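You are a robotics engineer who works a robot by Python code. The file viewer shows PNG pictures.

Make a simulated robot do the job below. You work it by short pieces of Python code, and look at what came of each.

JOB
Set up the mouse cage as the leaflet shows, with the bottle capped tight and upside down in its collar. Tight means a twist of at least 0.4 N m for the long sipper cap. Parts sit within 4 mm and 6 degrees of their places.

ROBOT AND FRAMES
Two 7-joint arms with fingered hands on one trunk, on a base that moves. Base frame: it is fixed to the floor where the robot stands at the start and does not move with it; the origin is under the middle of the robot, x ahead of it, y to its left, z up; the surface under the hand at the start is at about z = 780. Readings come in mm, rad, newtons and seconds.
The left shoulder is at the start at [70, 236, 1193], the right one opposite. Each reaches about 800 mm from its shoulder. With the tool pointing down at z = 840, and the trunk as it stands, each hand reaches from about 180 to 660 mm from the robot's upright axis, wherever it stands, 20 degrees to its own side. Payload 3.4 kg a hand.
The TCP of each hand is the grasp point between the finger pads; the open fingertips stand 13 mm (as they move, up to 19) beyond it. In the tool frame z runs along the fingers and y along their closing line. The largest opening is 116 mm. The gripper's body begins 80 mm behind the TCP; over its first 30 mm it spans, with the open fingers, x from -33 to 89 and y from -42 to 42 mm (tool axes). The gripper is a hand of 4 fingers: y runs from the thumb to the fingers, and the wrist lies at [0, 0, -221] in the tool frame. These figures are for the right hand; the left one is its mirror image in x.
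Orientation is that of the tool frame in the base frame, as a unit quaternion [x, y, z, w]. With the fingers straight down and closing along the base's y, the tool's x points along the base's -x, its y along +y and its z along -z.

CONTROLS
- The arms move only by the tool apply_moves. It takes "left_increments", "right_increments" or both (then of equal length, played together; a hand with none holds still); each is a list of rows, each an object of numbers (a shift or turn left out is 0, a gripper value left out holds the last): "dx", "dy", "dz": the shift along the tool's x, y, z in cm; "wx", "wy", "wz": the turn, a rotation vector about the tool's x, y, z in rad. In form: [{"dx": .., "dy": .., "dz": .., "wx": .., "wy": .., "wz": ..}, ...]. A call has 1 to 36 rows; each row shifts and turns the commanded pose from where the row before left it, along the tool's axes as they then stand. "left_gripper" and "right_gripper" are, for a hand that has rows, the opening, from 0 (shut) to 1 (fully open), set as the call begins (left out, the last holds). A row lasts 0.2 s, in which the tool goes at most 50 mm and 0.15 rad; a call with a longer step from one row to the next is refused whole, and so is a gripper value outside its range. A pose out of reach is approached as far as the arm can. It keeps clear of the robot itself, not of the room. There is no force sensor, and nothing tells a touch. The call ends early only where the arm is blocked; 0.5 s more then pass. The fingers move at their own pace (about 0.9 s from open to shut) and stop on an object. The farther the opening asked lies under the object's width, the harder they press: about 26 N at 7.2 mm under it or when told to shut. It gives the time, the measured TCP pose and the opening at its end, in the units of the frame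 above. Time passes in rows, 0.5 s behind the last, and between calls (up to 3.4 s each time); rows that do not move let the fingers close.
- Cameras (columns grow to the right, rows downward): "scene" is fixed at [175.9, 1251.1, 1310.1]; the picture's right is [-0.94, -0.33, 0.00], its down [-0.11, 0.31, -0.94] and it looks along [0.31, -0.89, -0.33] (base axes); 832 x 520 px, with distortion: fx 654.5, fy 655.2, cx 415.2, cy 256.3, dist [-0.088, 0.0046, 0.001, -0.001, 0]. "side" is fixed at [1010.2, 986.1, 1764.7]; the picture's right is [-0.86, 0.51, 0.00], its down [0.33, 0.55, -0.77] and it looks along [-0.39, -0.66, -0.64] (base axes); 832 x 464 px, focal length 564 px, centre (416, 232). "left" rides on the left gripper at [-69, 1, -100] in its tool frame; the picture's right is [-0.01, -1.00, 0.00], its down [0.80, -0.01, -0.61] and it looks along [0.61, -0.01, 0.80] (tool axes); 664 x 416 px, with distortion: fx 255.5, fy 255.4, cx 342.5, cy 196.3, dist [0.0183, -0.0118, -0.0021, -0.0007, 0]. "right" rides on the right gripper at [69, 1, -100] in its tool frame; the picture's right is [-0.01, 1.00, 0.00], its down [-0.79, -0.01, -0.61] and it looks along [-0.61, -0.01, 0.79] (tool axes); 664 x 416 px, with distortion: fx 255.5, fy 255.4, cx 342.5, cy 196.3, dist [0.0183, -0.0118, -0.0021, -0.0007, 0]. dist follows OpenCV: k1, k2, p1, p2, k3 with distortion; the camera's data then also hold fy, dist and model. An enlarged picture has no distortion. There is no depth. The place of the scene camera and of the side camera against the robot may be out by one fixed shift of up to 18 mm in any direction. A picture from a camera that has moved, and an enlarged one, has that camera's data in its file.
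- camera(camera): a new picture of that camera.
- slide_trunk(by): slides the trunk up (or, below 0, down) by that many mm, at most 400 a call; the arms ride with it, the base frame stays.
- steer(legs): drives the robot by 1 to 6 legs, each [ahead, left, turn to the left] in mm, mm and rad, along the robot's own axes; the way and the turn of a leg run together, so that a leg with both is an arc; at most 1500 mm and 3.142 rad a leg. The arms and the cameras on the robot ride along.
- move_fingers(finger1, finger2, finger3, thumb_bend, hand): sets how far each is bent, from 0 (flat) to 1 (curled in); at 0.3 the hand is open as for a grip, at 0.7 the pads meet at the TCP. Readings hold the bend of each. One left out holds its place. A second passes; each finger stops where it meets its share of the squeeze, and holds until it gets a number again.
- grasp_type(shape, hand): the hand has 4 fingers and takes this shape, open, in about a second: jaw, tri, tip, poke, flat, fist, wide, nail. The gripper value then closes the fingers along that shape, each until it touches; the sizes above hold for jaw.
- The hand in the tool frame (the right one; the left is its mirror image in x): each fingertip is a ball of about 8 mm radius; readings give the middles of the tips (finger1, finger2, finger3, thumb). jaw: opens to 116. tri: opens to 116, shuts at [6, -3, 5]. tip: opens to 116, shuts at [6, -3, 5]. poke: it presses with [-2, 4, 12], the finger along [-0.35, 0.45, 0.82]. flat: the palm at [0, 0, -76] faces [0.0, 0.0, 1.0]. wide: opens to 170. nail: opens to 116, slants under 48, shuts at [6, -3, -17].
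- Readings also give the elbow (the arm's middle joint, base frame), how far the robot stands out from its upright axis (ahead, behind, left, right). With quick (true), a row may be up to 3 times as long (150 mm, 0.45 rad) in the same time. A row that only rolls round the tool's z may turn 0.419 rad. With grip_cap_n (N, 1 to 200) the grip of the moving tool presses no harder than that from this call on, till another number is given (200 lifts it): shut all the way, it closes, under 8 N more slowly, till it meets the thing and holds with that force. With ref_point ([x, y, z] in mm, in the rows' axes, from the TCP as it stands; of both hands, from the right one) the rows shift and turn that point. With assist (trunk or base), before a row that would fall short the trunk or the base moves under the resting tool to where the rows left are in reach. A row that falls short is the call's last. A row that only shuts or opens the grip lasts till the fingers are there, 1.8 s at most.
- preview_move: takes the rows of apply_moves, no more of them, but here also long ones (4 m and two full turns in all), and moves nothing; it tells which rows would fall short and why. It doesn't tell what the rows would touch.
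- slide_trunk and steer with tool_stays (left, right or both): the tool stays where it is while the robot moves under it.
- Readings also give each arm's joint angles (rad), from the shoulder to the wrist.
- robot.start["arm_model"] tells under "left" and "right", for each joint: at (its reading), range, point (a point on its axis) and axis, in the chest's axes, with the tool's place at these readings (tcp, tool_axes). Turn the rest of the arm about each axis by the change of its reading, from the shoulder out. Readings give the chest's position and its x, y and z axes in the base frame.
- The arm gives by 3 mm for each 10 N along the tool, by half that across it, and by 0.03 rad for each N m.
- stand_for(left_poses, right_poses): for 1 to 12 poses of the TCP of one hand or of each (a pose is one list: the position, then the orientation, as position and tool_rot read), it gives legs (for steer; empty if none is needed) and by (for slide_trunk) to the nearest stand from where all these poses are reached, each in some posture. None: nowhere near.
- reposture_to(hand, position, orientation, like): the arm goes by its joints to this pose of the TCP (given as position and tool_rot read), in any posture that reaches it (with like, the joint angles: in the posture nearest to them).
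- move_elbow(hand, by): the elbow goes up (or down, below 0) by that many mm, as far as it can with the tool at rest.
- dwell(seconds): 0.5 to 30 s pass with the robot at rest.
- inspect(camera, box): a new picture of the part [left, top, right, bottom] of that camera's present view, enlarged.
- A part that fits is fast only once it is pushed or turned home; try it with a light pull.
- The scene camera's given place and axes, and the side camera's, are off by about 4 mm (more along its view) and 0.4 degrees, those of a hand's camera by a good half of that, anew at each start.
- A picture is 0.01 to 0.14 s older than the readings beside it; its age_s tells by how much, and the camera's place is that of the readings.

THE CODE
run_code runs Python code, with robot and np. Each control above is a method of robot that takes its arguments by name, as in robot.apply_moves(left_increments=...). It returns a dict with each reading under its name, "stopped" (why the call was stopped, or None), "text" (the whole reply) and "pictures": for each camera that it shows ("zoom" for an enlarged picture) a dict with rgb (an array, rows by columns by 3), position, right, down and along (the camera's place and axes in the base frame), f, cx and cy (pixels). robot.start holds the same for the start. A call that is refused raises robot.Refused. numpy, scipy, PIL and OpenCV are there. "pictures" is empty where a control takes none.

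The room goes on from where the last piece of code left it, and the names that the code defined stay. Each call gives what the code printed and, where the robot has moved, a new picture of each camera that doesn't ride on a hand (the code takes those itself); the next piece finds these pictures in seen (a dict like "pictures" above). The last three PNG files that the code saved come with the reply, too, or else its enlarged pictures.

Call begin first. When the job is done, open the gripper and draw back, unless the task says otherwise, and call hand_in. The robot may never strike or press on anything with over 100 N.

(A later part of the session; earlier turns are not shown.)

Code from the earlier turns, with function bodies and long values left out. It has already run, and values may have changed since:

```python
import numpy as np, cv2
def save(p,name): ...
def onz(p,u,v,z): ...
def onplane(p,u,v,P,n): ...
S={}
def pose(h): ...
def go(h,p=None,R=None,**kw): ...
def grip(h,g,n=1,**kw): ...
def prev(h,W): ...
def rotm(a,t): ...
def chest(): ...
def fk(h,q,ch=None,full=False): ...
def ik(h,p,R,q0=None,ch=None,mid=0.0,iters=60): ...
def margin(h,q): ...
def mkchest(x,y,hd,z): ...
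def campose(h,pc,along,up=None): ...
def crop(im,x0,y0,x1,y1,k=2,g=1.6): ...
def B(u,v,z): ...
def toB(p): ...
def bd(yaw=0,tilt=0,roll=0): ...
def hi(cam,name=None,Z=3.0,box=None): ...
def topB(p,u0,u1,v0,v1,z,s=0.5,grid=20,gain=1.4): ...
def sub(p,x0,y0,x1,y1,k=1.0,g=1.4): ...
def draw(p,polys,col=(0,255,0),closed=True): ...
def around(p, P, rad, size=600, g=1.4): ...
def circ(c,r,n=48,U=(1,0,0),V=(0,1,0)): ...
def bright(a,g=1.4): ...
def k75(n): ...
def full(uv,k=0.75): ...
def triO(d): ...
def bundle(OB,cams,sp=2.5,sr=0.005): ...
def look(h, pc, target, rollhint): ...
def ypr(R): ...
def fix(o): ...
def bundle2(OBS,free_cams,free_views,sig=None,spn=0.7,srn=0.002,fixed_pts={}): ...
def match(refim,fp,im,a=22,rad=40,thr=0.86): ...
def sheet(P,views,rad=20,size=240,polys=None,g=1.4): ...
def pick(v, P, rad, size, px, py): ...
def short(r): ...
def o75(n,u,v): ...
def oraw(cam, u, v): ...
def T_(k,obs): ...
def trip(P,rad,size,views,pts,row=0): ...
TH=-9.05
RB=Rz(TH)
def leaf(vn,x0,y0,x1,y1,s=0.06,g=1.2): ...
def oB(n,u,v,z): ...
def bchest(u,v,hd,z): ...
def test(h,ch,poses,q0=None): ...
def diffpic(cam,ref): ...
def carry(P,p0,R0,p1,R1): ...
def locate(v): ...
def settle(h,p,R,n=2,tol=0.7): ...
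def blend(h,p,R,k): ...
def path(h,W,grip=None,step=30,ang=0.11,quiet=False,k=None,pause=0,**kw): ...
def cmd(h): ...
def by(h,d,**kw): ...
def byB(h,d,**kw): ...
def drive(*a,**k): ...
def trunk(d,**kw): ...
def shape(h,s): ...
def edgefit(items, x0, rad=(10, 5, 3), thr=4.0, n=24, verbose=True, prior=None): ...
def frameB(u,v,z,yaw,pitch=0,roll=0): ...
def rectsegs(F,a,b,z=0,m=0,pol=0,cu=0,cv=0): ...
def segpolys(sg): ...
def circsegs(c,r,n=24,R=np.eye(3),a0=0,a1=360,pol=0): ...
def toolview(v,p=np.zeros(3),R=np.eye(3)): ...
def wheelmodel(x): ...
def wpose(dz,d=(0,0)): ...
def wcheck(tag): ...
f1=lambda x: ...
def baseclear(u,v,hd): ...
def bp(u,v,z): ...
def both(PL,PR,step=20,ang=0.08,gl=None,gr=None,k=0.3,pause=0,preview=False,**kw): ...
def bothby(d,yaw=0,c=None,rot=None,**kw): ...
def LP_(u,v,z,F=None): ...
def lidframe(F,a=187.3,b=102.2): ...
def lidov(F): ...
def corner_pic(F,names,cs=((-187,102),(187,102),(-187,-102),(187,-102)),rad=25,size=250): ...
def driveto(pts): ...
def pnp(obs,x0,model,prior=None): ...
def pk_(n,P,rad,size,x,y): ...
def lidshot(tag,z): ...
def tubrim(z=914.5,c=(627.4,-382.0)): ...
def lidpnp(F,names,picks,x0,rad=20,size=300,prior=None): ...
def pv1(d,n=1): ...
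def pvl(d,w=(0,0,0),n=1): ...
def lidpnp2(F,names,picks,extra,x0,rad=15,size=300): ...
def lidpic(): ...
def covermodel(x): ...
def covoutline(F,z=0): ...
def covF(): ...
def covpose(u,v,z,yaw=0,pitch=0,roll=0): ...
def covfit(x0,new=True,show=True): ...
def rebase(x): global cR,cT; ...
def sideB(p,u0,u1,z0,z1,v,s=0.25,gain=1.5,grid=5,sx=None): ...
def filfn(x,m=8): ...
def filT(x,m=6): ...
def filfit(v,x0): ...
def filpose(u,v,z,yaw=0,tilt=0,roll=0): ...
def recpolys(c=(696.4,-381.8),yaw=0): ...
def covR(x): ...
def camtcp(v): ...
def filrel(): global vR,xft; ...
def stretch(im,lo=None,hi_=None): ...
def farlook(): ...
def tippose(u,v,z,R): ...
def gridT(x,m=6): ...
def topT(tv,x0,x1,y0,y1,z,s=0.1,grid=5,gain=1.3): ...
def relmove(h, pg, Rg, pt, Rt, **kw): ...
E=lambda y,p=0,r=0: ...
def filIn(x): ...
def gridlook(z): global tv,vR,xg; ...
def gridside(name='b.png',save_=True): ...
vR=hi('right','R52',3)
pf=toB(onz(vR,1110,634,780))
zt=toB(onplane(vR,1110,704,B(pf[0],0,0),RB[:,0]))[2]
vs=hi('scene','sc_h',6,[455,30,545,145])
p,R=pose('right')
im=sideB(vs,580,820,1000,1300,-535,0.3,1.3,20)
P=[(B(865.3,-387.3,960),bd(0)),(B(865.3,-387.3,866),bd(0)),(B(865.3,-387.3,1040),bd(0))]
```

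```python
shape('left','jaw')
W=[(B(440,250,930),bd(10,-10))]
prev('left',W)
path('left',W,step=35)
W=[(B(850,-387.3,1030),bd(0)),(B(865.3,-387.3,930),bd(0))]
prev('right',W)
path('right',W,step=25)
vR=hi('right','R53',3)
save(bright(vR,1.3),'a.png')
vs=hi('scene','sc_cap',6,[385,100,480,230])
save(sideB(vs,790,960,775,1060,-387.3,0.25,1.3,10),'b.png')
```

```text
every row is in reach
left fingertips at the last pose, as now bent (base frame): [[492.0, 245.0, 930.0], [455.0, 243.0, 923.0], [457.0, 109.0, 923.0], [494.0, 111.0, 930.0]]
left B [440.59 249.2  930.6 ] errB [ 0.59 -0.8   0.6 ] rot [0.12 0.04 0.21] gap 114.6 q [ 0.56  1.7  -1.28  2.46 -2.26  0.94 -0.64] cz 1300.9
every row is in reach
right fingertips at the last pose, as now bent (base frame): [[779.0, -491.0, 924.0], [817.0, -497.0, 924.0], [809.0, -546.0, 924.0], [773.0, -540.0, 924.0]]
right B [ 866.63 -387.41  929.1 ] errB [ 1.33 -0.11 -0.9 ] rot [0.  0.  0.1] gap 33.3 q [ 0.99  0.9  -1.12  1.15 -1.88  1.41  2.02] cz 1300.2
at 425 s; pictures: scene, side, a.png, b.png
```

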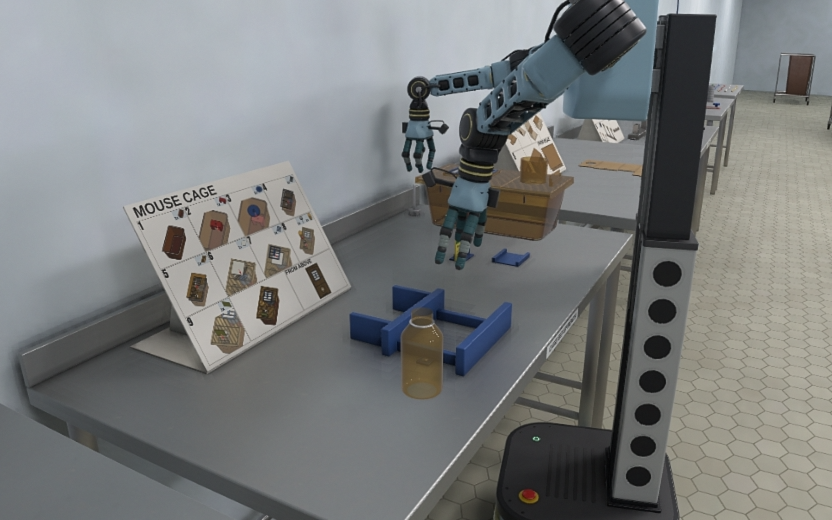

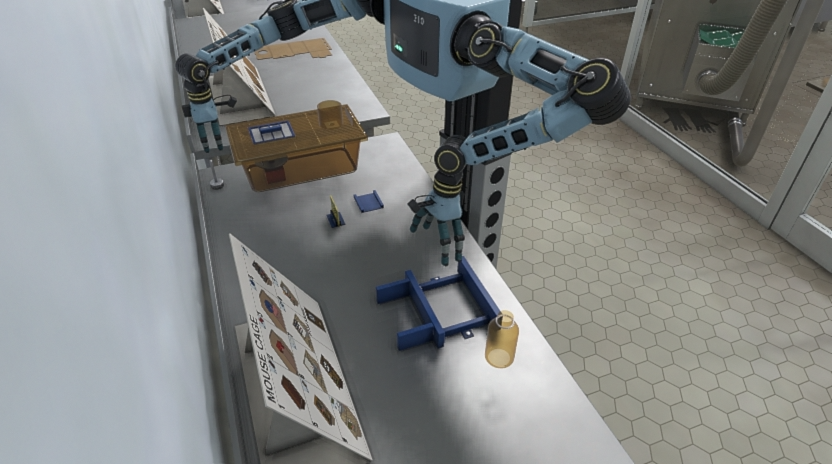

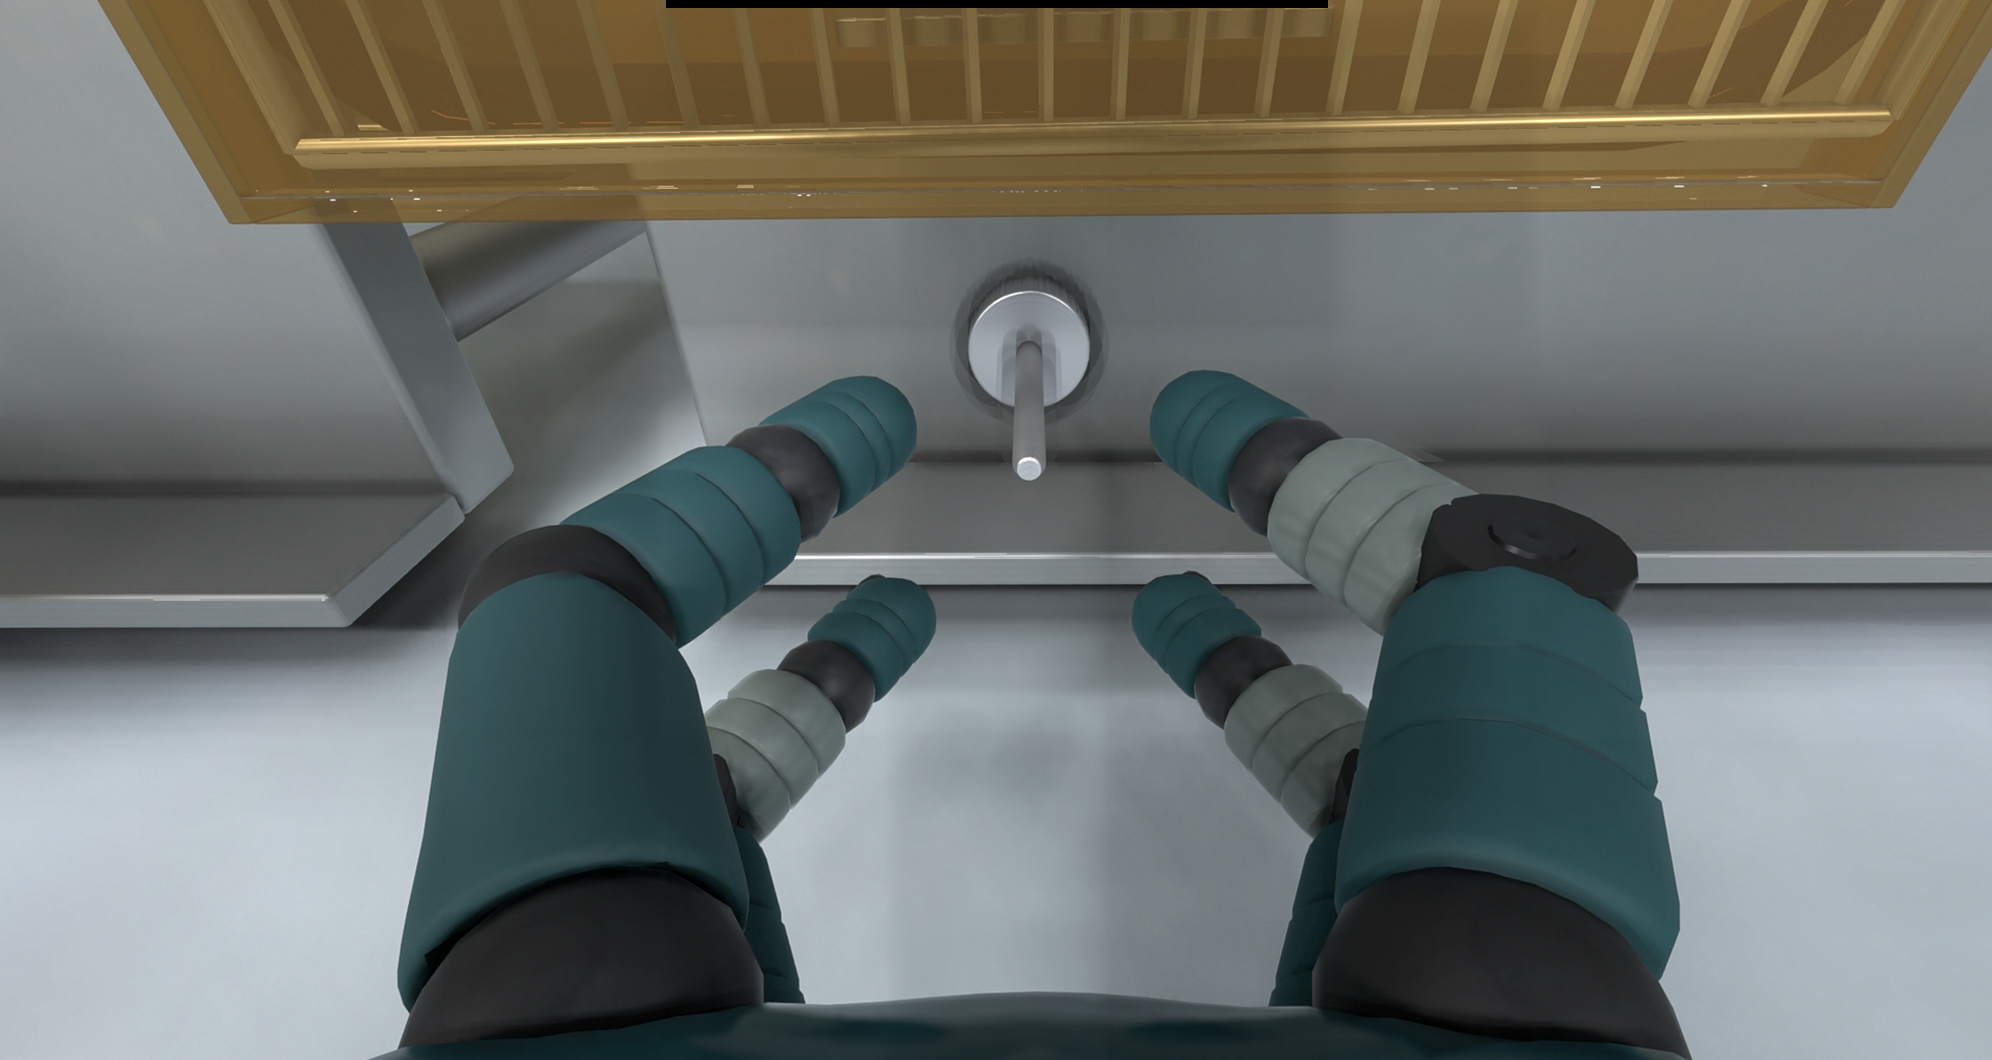

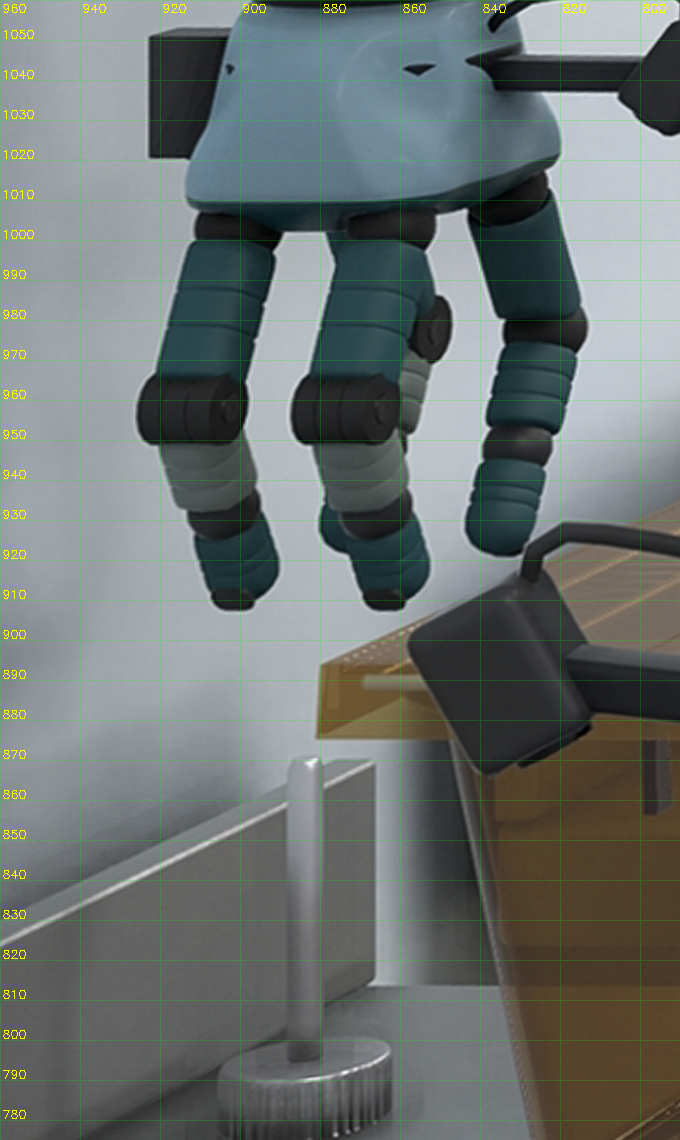

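```python
print('tube top',toB(onz(vR,1029,467,870.3)),'cap top',toB(onz(vR,1029,350,795.5)),'tcp',toB(camtcp(vR)[0]))
go('right',B(865.3,-387.3,885),bd(0),step=12)
go('right',B(865.3,-387.3,861),bd(0),step=6)
vR=hi('right','R54',3);tv=toolview(vR)
save(topT(tv,-45,35,-45,45,4.5,0.08),'a.png')
vs=hi('scene','sc_cap',6,[385,100,480,230])
save(sideB(vs,790,960,775,1000,-387.3,0.2,1.3,10),'b.png')
print(np.array(S['right_fingertips']))
```

```text
tube top [ 882.14 -387.58  870.3 ] cap top [ 881.88 -387.47  795.5 ] tcp [ 866.5  -387.08  928.24]
right B [ 865.53 -386.87  884.8 ] errB [ 0.23  0.43 -0.2 ] rot [0.  0.  0.1] gap 33.3 q [ 0.94  0.84 -1.13  1.05 -1.9   1.32  1.98] cz 1300.2
right B [ 865.56 -386.46  860.4 ] errB [ 0.26  0.84 -0.6 ] rot [-0.02  0.23 -0.24] gap 33.3 q [ 0.92  0.79 -1.14  0.96 -1.9   1.27  1.96] cz 1300.2
[[ 17.9  25.1   3.8]
 [-18.6  24.8   4.9]
 [-19.5 -24.8   4.8]
 [ 17.6 -24.7   5.3]]
at 428 s; pictures: scene, side, a.png, b.png
```

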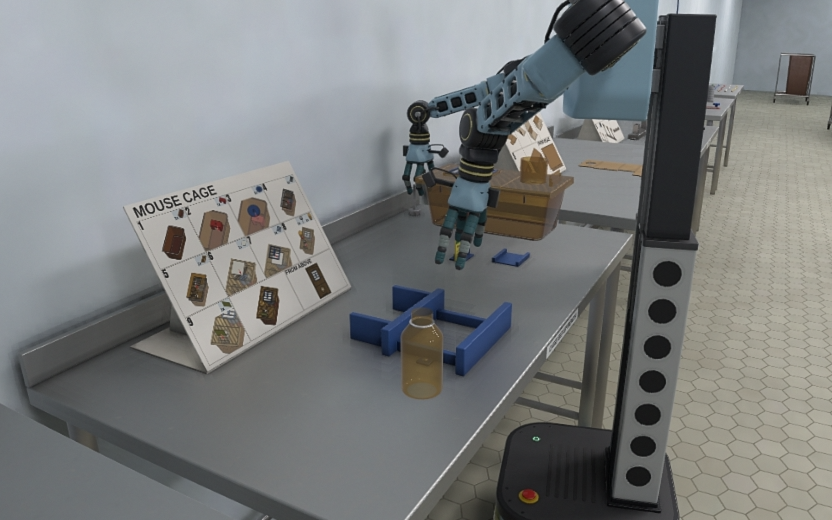

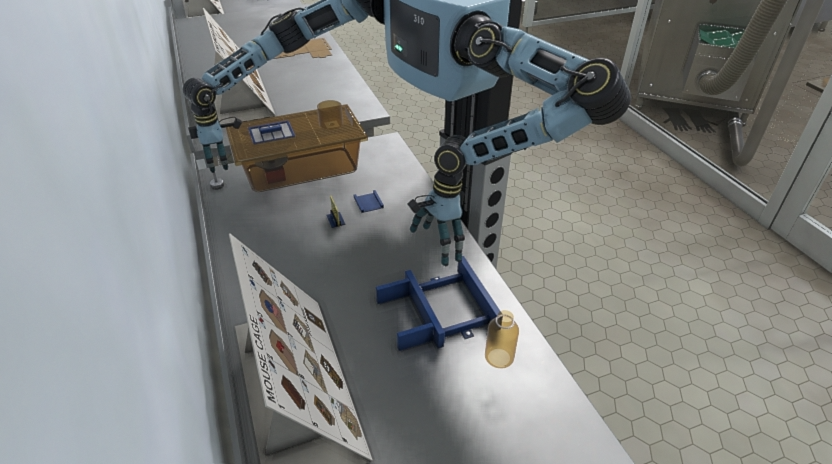

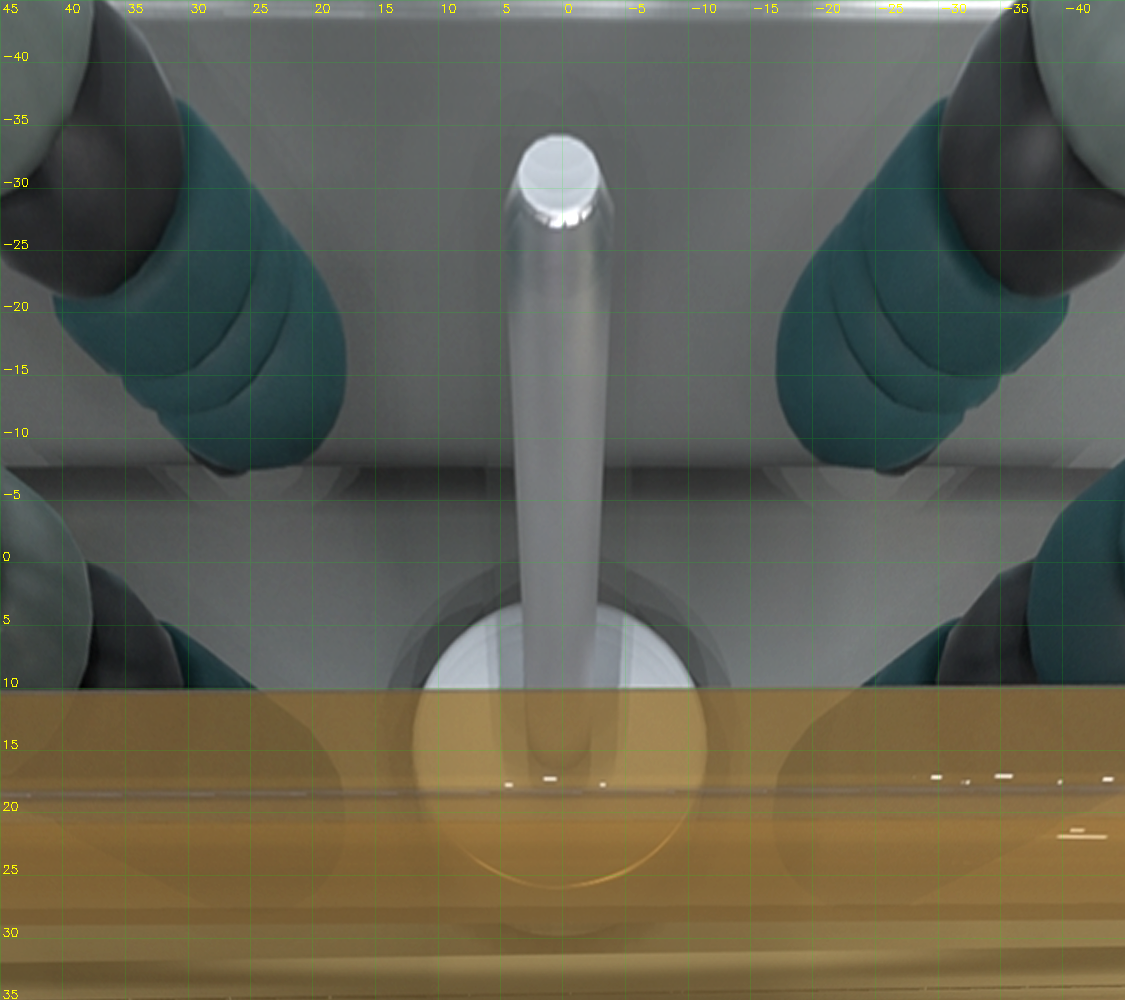

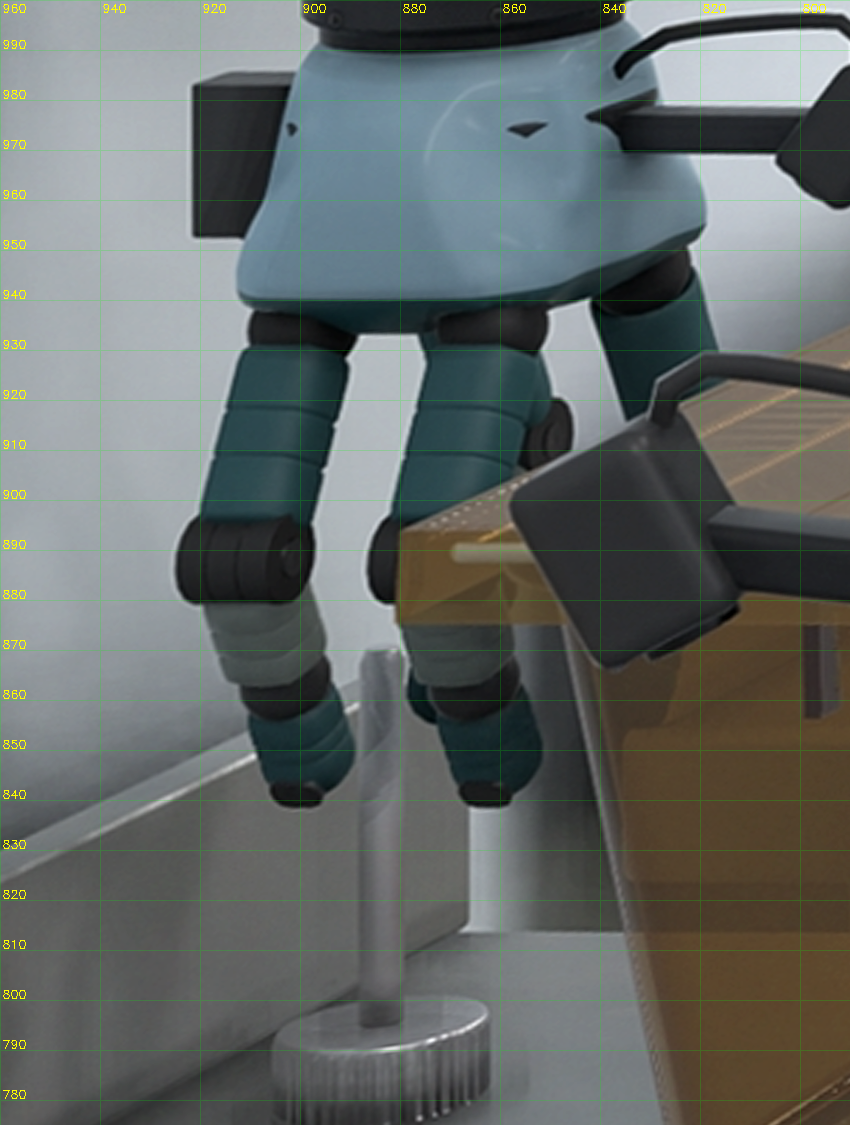

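```python
byB('right',(-0.8,0,0),k=0,quiet=True)
grip('right',0.12,1,grip_cap_n=7)
grip('right',0.0,3,grip_cap_n=7)
print(np.array(S['right_fingertips']))
grip('right',0.0,2,grip_cap_n=12)
byB('right',(0,0,15),step=4)
vR=hi('right','R55',3);tv=toolview(vR)
save(topT(tv,-45,35,-45,45,4.5,0.08),'a.png')
vs=hi('scene','sc_cap',6,[385,100,480,230])
save(sideB(vs,790,960,775,1000,-387.3,0.2,1.3,10),'b.png')
print(np.array(S['right_fingertips']))
```

```text
right p [ 792.6 -518.8  860.3] ypr [-9.29  0.23 -0.02] gap 13.8 q [ 0.92  0.8  -1.14  0.97 -1.9   1.27  1.96] bend [0.66, 0.65, 0.65, 0.65] chestz 1300.2
right p [ 792.7 -519.   860. ] ypr [-9.29  0.23 -0.02] gap 0.7 q [ 0.92  0.8  -1.14  0.97 -1.9   1.27  1.96] bend [0.71, 0.69, 0.69, 0.72] chestz 1300.2
[[ 19.7   5.1   3.1]
 [-18.7  10.1   4.4]
 [-19.2 -10.    5.2]
 [ 17.8  -5.5   3.1]]
right p [ 792.7 -519.   859.9] ypr [-9.29  0.23 -0.02] gap 0.7 q [ 0.92  0.8  -1.14  0.97 -1.9   1.27  1.96] bend [0.72, 0.69, 0.69, 0.72] chestz 1300.2
right B [ 863.3  -387.53  876.  ] errB [-1.28 -0.48  0.18] rot [-0.01  0.16 -0.17] gap 0.7 q [ 0.93  0.83 -1.14  1.02 -1.9   1.3   1.98] cz 1300.2
[[ 19.7   5.1   3.1]
 [-18.7   9.2   4.5]
 [-19.4  -9.3   4.7]
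 [ 17.5  -5.4   2.1]]
at 433 s; pictures: scene, side, a.png, b.png
```

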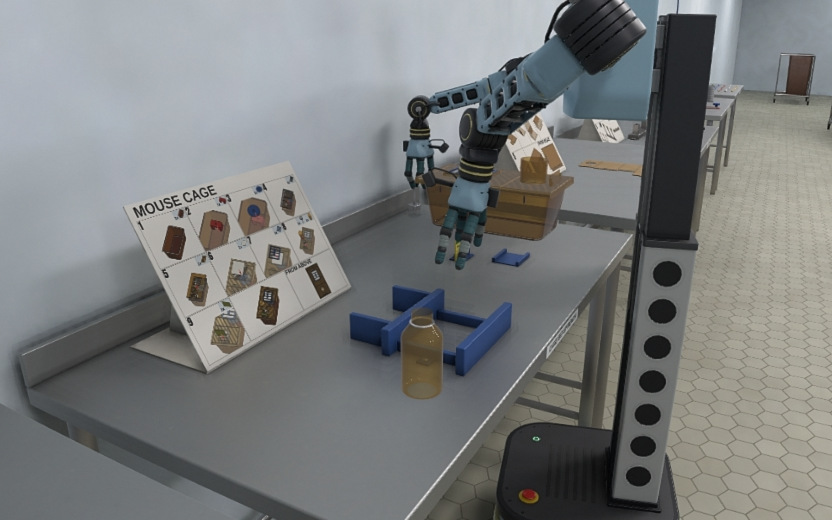

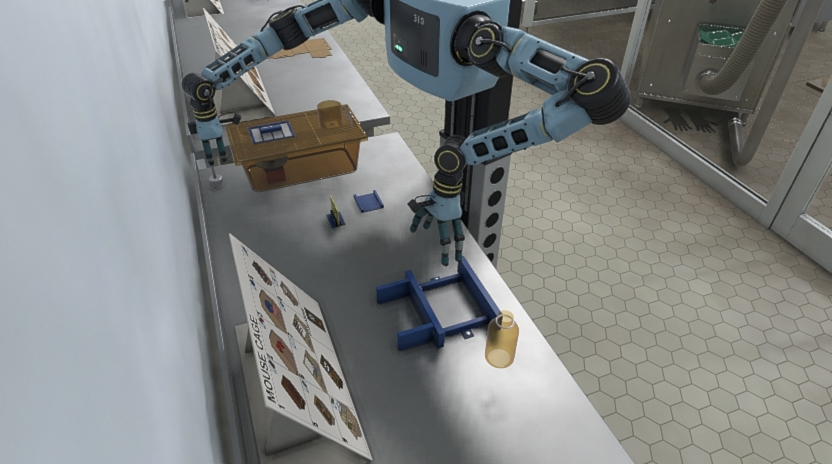

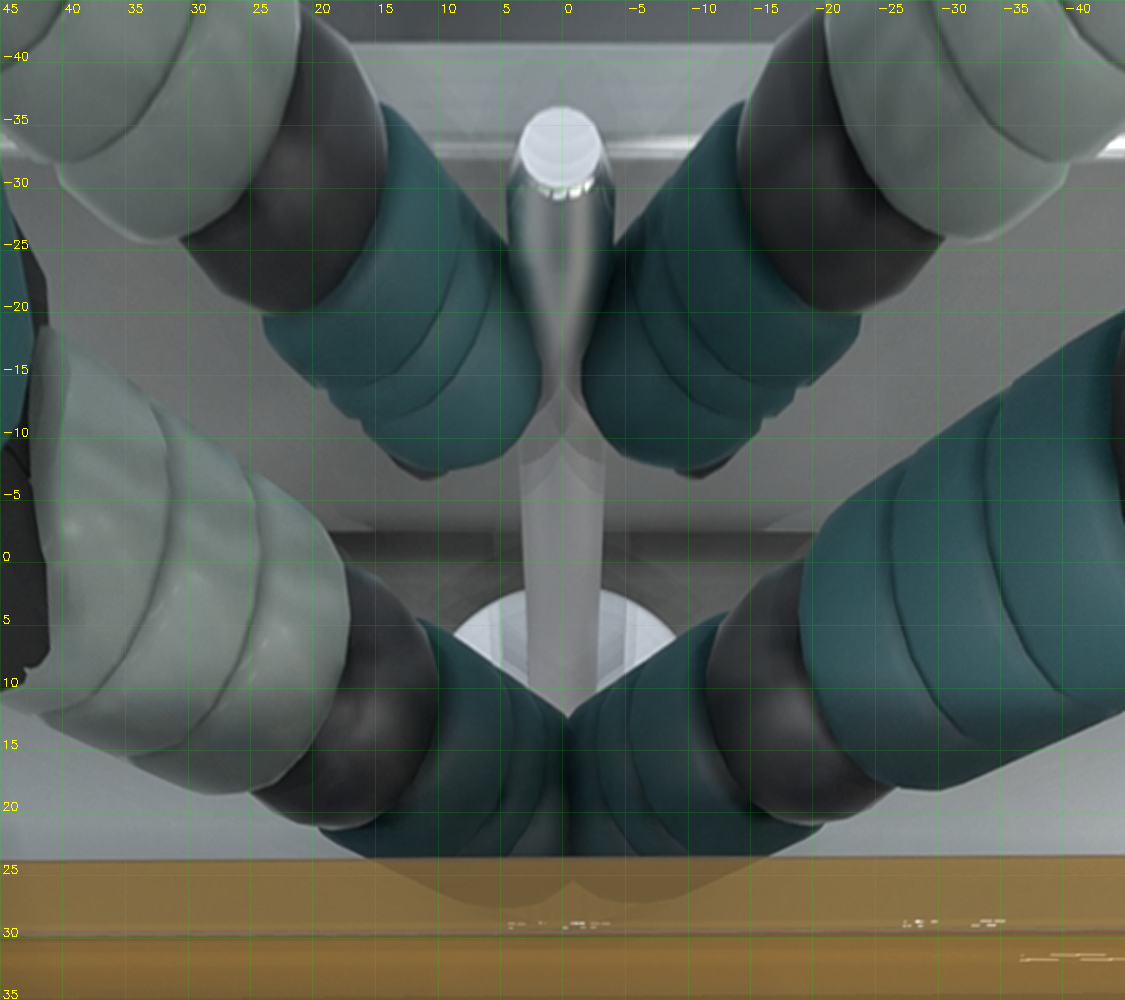

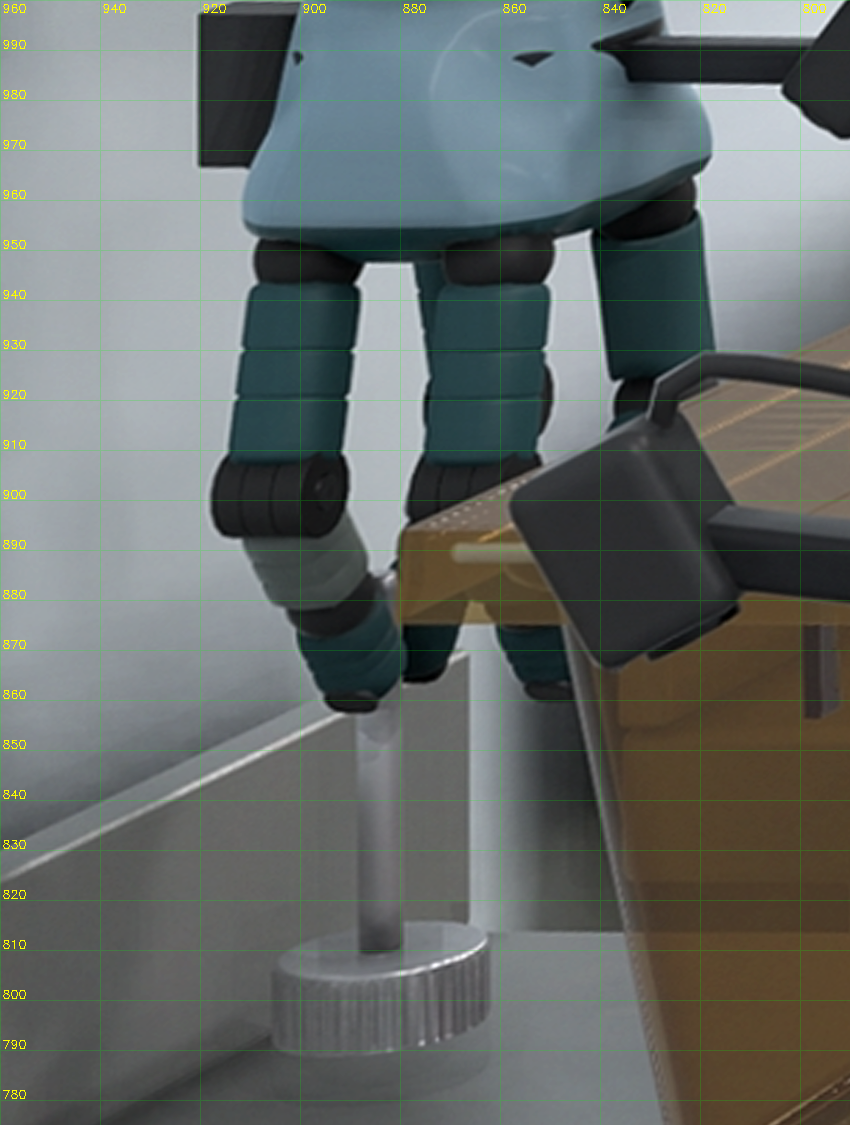

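```python
W=[(B(860,-382,945),bd(0)),(B(848,-275,945),bd(0)),(B(812,-218,945),bd(0)),(B(730,-160,900),bd(0)),(B(720,-160,872),bd(0))]
r=prev('right',W)
if 'every row' in r['text']:
    path('right',W,step=20)
    vR=hi('right','R56',3,[200,60,500,300]);tv=toolview(vR)
    save(topT(tv,-45,35,-45,45,4.5,0.1),'a.png')
    vs=hi('side','sd_cap',6,[240,130,340,230])
    save(around(vs,B(739,-160,830),80,700,1.3),'b.png')
```

```text
every row is in reach
right fingertips at the last pose, as now bent (base frame): [[669.0, -263.0, 867.0], [707.0, -265.0, 866.0], [704.0, -283.0, 866.0], [668.0, -274.0, 868.0]]
right B [ 720.43 -159.97  873.2 ] errB [0.43 0.03 1.2 ] rot [-0.13  0.22 -0.24] gap 0.7 q [ 0.86  0.63 -1.29  1.61 -2.14  1.43  2.77] cz 1302.3
at 438 s; pictures: scene, side, a.png, b.png
```

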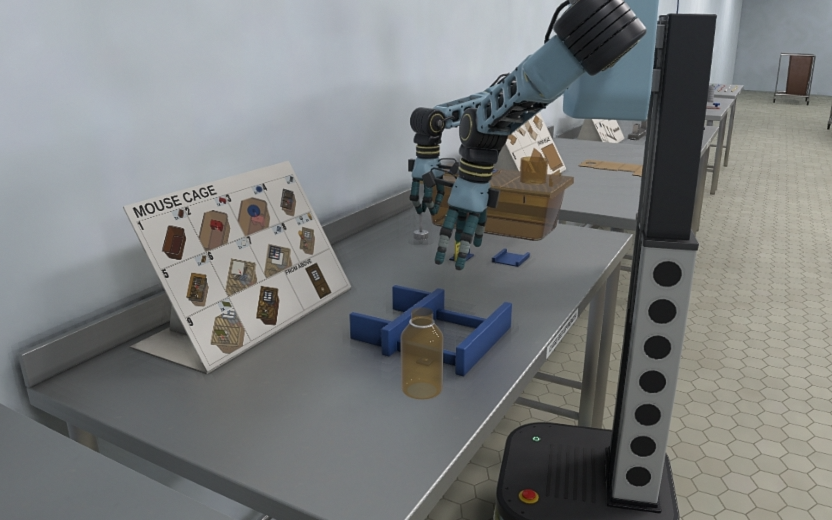

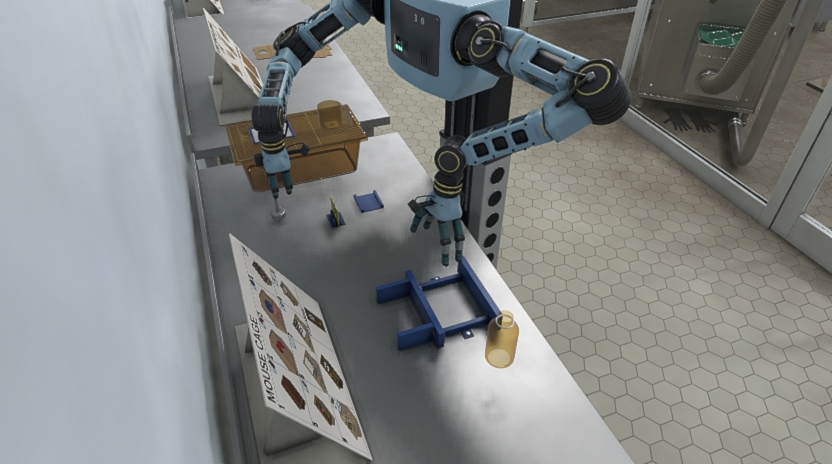

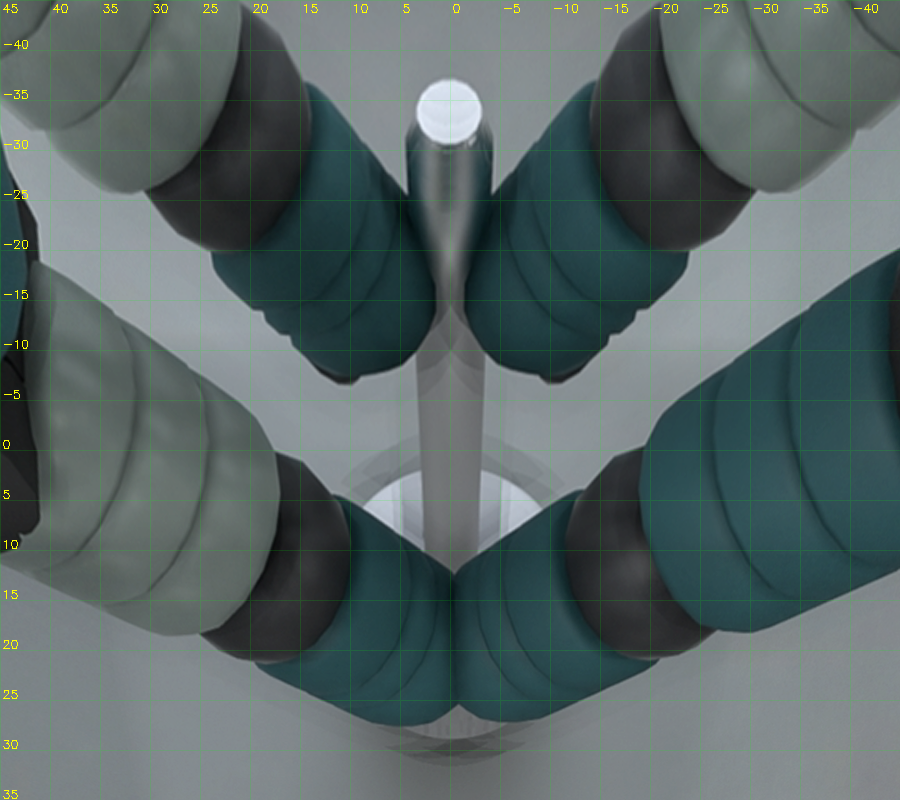

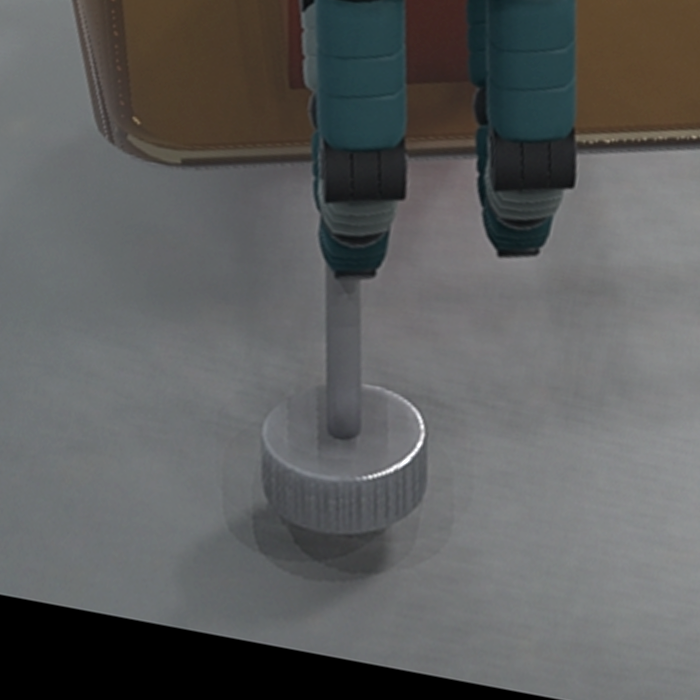

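```python
go('right',B(720,-160,859.7),bd(0),step=3,pause=1)
grip('right',0.36,2)
go('right',B(739.7,-160,860),bd(0),step=8)
go('right',B(739.7,-160,820),bd(0),step=10)
vR=hi('right','R57',3);tv=toolview(vR)
def capT(x,r=19):
    c=np.array([x[0],x[1],x[2]]);t=np.radians(np.arange(0,360,15))
    return [(c+r*np.array([np.cos(a-0.1),np.sin(a-0.1),0]),c+r*np.array([np.cos(a+0.1),np.sin(a+0.1),0]),0) for a in t]
save(topT(tv,-35,35,-35,35,24.5,0.08),'a.png')
vs=hi('scene','sc_cap',6,[385,150,470,260])
save(sideB(vs,680,800,775,920,-160,0.15,1.3,10),'b.png')
```

```text
right B [ 719.64 -158.17  859.  ] errB [-0.36  1.83 -0.7 ] rot [-0.25  0.21  0.22] gap 0.7 q [ 0.84  0.61 -1.3   1.57 -2.15  1.41  2.76] cz 1302.4
right p [ 687.4 -270.2  858.3] ypr [-8.83  0.22 -0.13] gap 42.3 q [ 0.84  0.61 -1.3   1.57 -2.15  1.4   2.75] bend [0.56, 0.55, 0.55, 0.55] chestz 1302.3
right B [ 740.18 -159.36  859.8 ] errB [ 0.48  0.64 -0.2 ] rot [ 0.13 -0.22  0.33] gap 42.6 q [ 0.86  0.59 -1.29  1.49 -2.14  1.39  2.7 ] cz 1302.3
right B [ 740.83 -160.87  819.2 ] errB [ 1.13 -0.87 -0.8 ] rot [ 0.13 -0.22  0.33] gap 42.6 q [ 0.82  0.54 -1.31  1.37 -2.17  1.3   2.66] cz 1302.3
at 443 s; pictures: scene, side, a.png, b.png
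```

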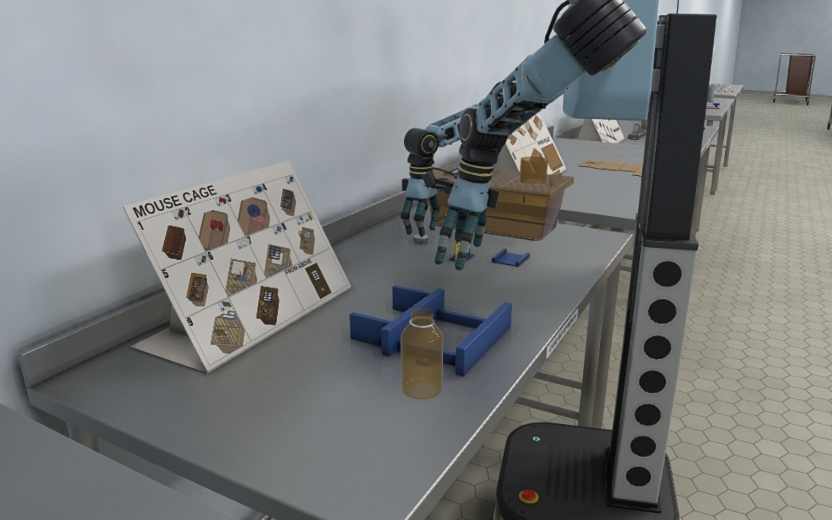

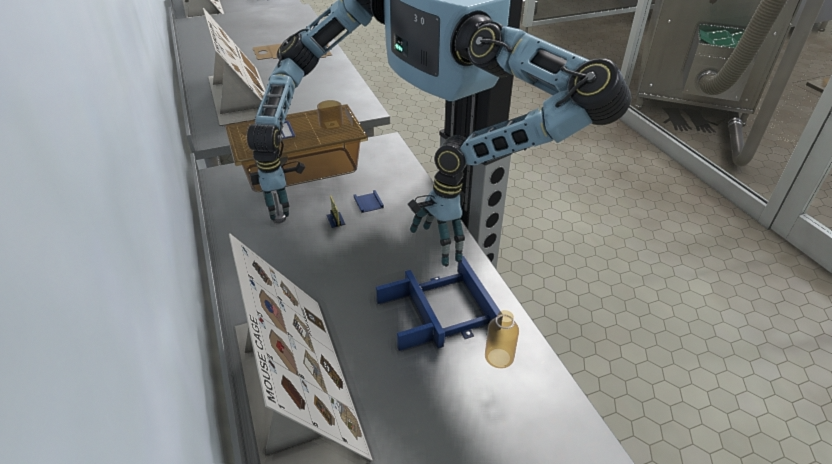

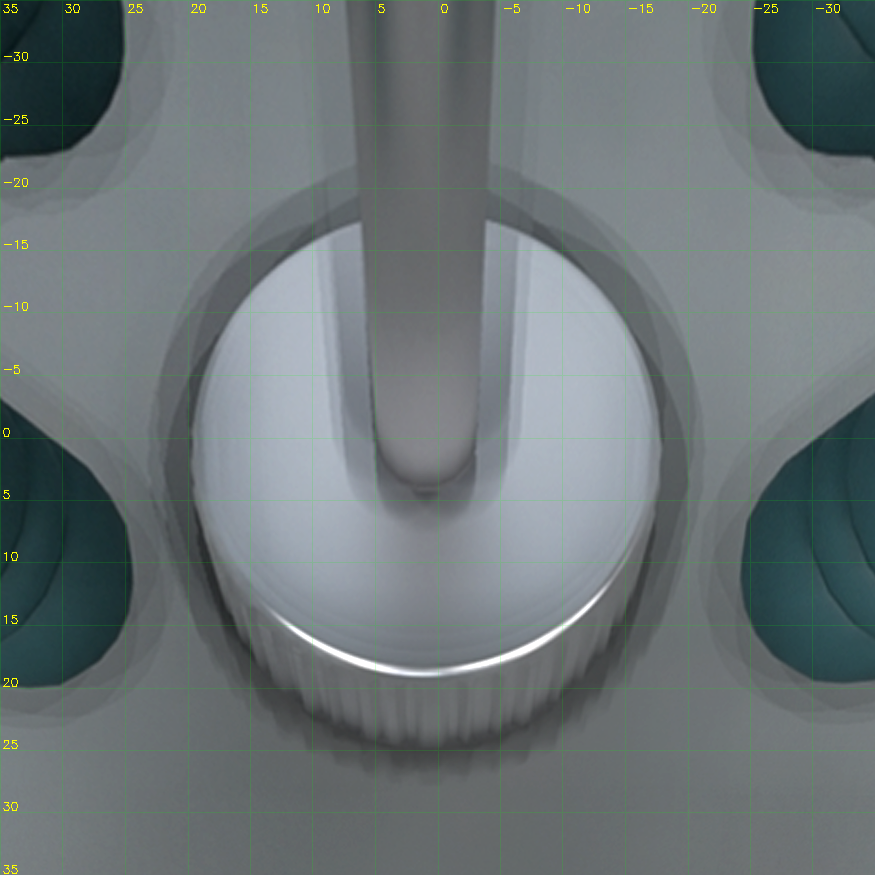

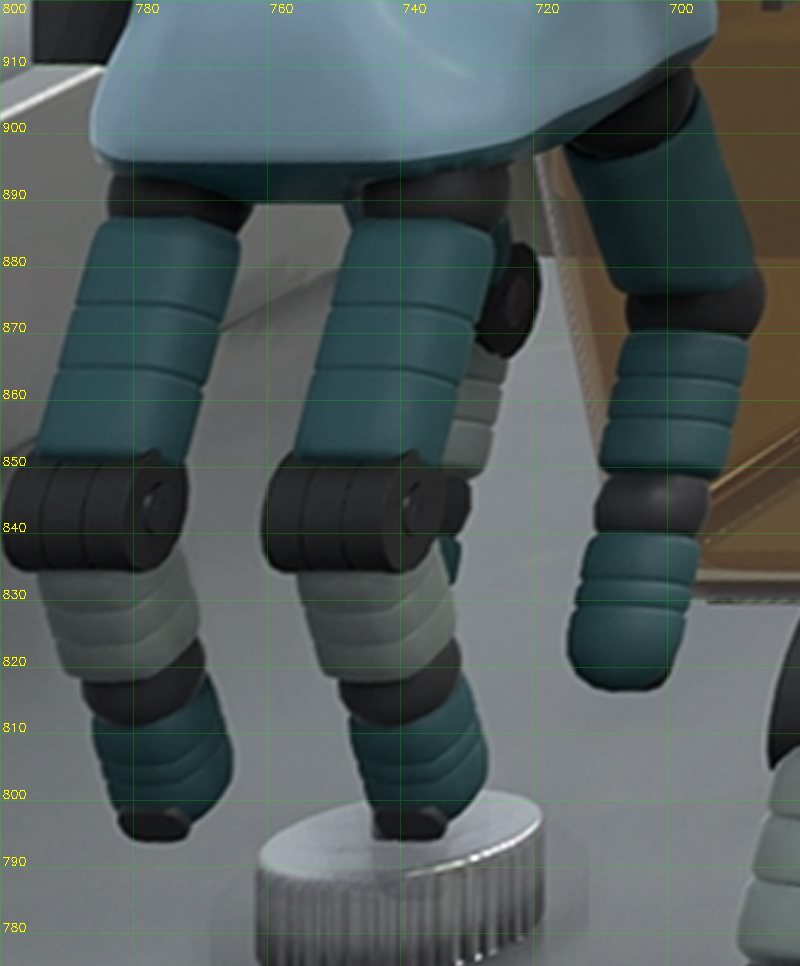

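```python
byB('right',(-0.4,0.7,-15),step=6,k=0.3)
p,R=cmd('right');go('right',np.r_[p[:2],796.3],None,step=3,pause=1)
vs=hi('scene','sc_cap',6,[385,150,470,260])
i0=sideB(vs,680,800,770,900,-160,0.15,1.3,10)
grip('right',0.0,3,grip_cap_n=14)
print(np.array(S['right_fingertips']))
byB('right',(0,0,25),step=5)
vR=hi('right','R58',3);tv=toolview(vR)
save(topT(tv,-45,35,-40,40,0.8,0.08),'a.png')
vs=hi('scene','sc_cap',6,[385,150,470,260])
save(np.hstack([i0,sideB(vs,680,800,770,900,-160,0.15,1.3,10)]),'b.png')
save(bright(vR,1.2),'c.png')
```

```text
right B [ 739.4 -160.8  804.9] errB [-0.24 -1.24  0.14] rot [ 0.09 -0.15  0.12] gap 42.6 q [ 0.81  0.51 -1.32  1.32 -2.19  1.27  2.65] cz 1302.3
right B [ 739.75 -160.44  795.9 ] errB [ 0.18 -0.51 -0.4 ] rot [ 0.06 -0.11  0.2 ] gap 42.6 q [ 0.8   0.5  -1.32  1.29 -2.19  1.25  2.63] cz 1302.3
right p [ 705.2 -274.8  795.8] ypr [-8.72 -0.22  0.13] gap 19.0 q [ 0.8   0.5  -1.32  1.29 -2.19  1.25  2.63] bend [0.66, 0.66, 0.65, 0.63] chestz 1302.3
[[ 19.5  14.6   4.3]
 [-19.6  14.1   3.8]
 [-19.6 -15.7   4.6]
 [ 19.3 -14.9   2.3]]
right B [ 739.62 -159.04  821.6 ] errB [0.   1.04 0.42] rot [ 0.05 -0.08  0.14] gap 18.9 q [ 0.82  0.53 -1.31  1.38 -2.18  1.31  2.67] cz 1302.3
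at 449 s; pictures: scene, side, a.png, b.png, c.png
```

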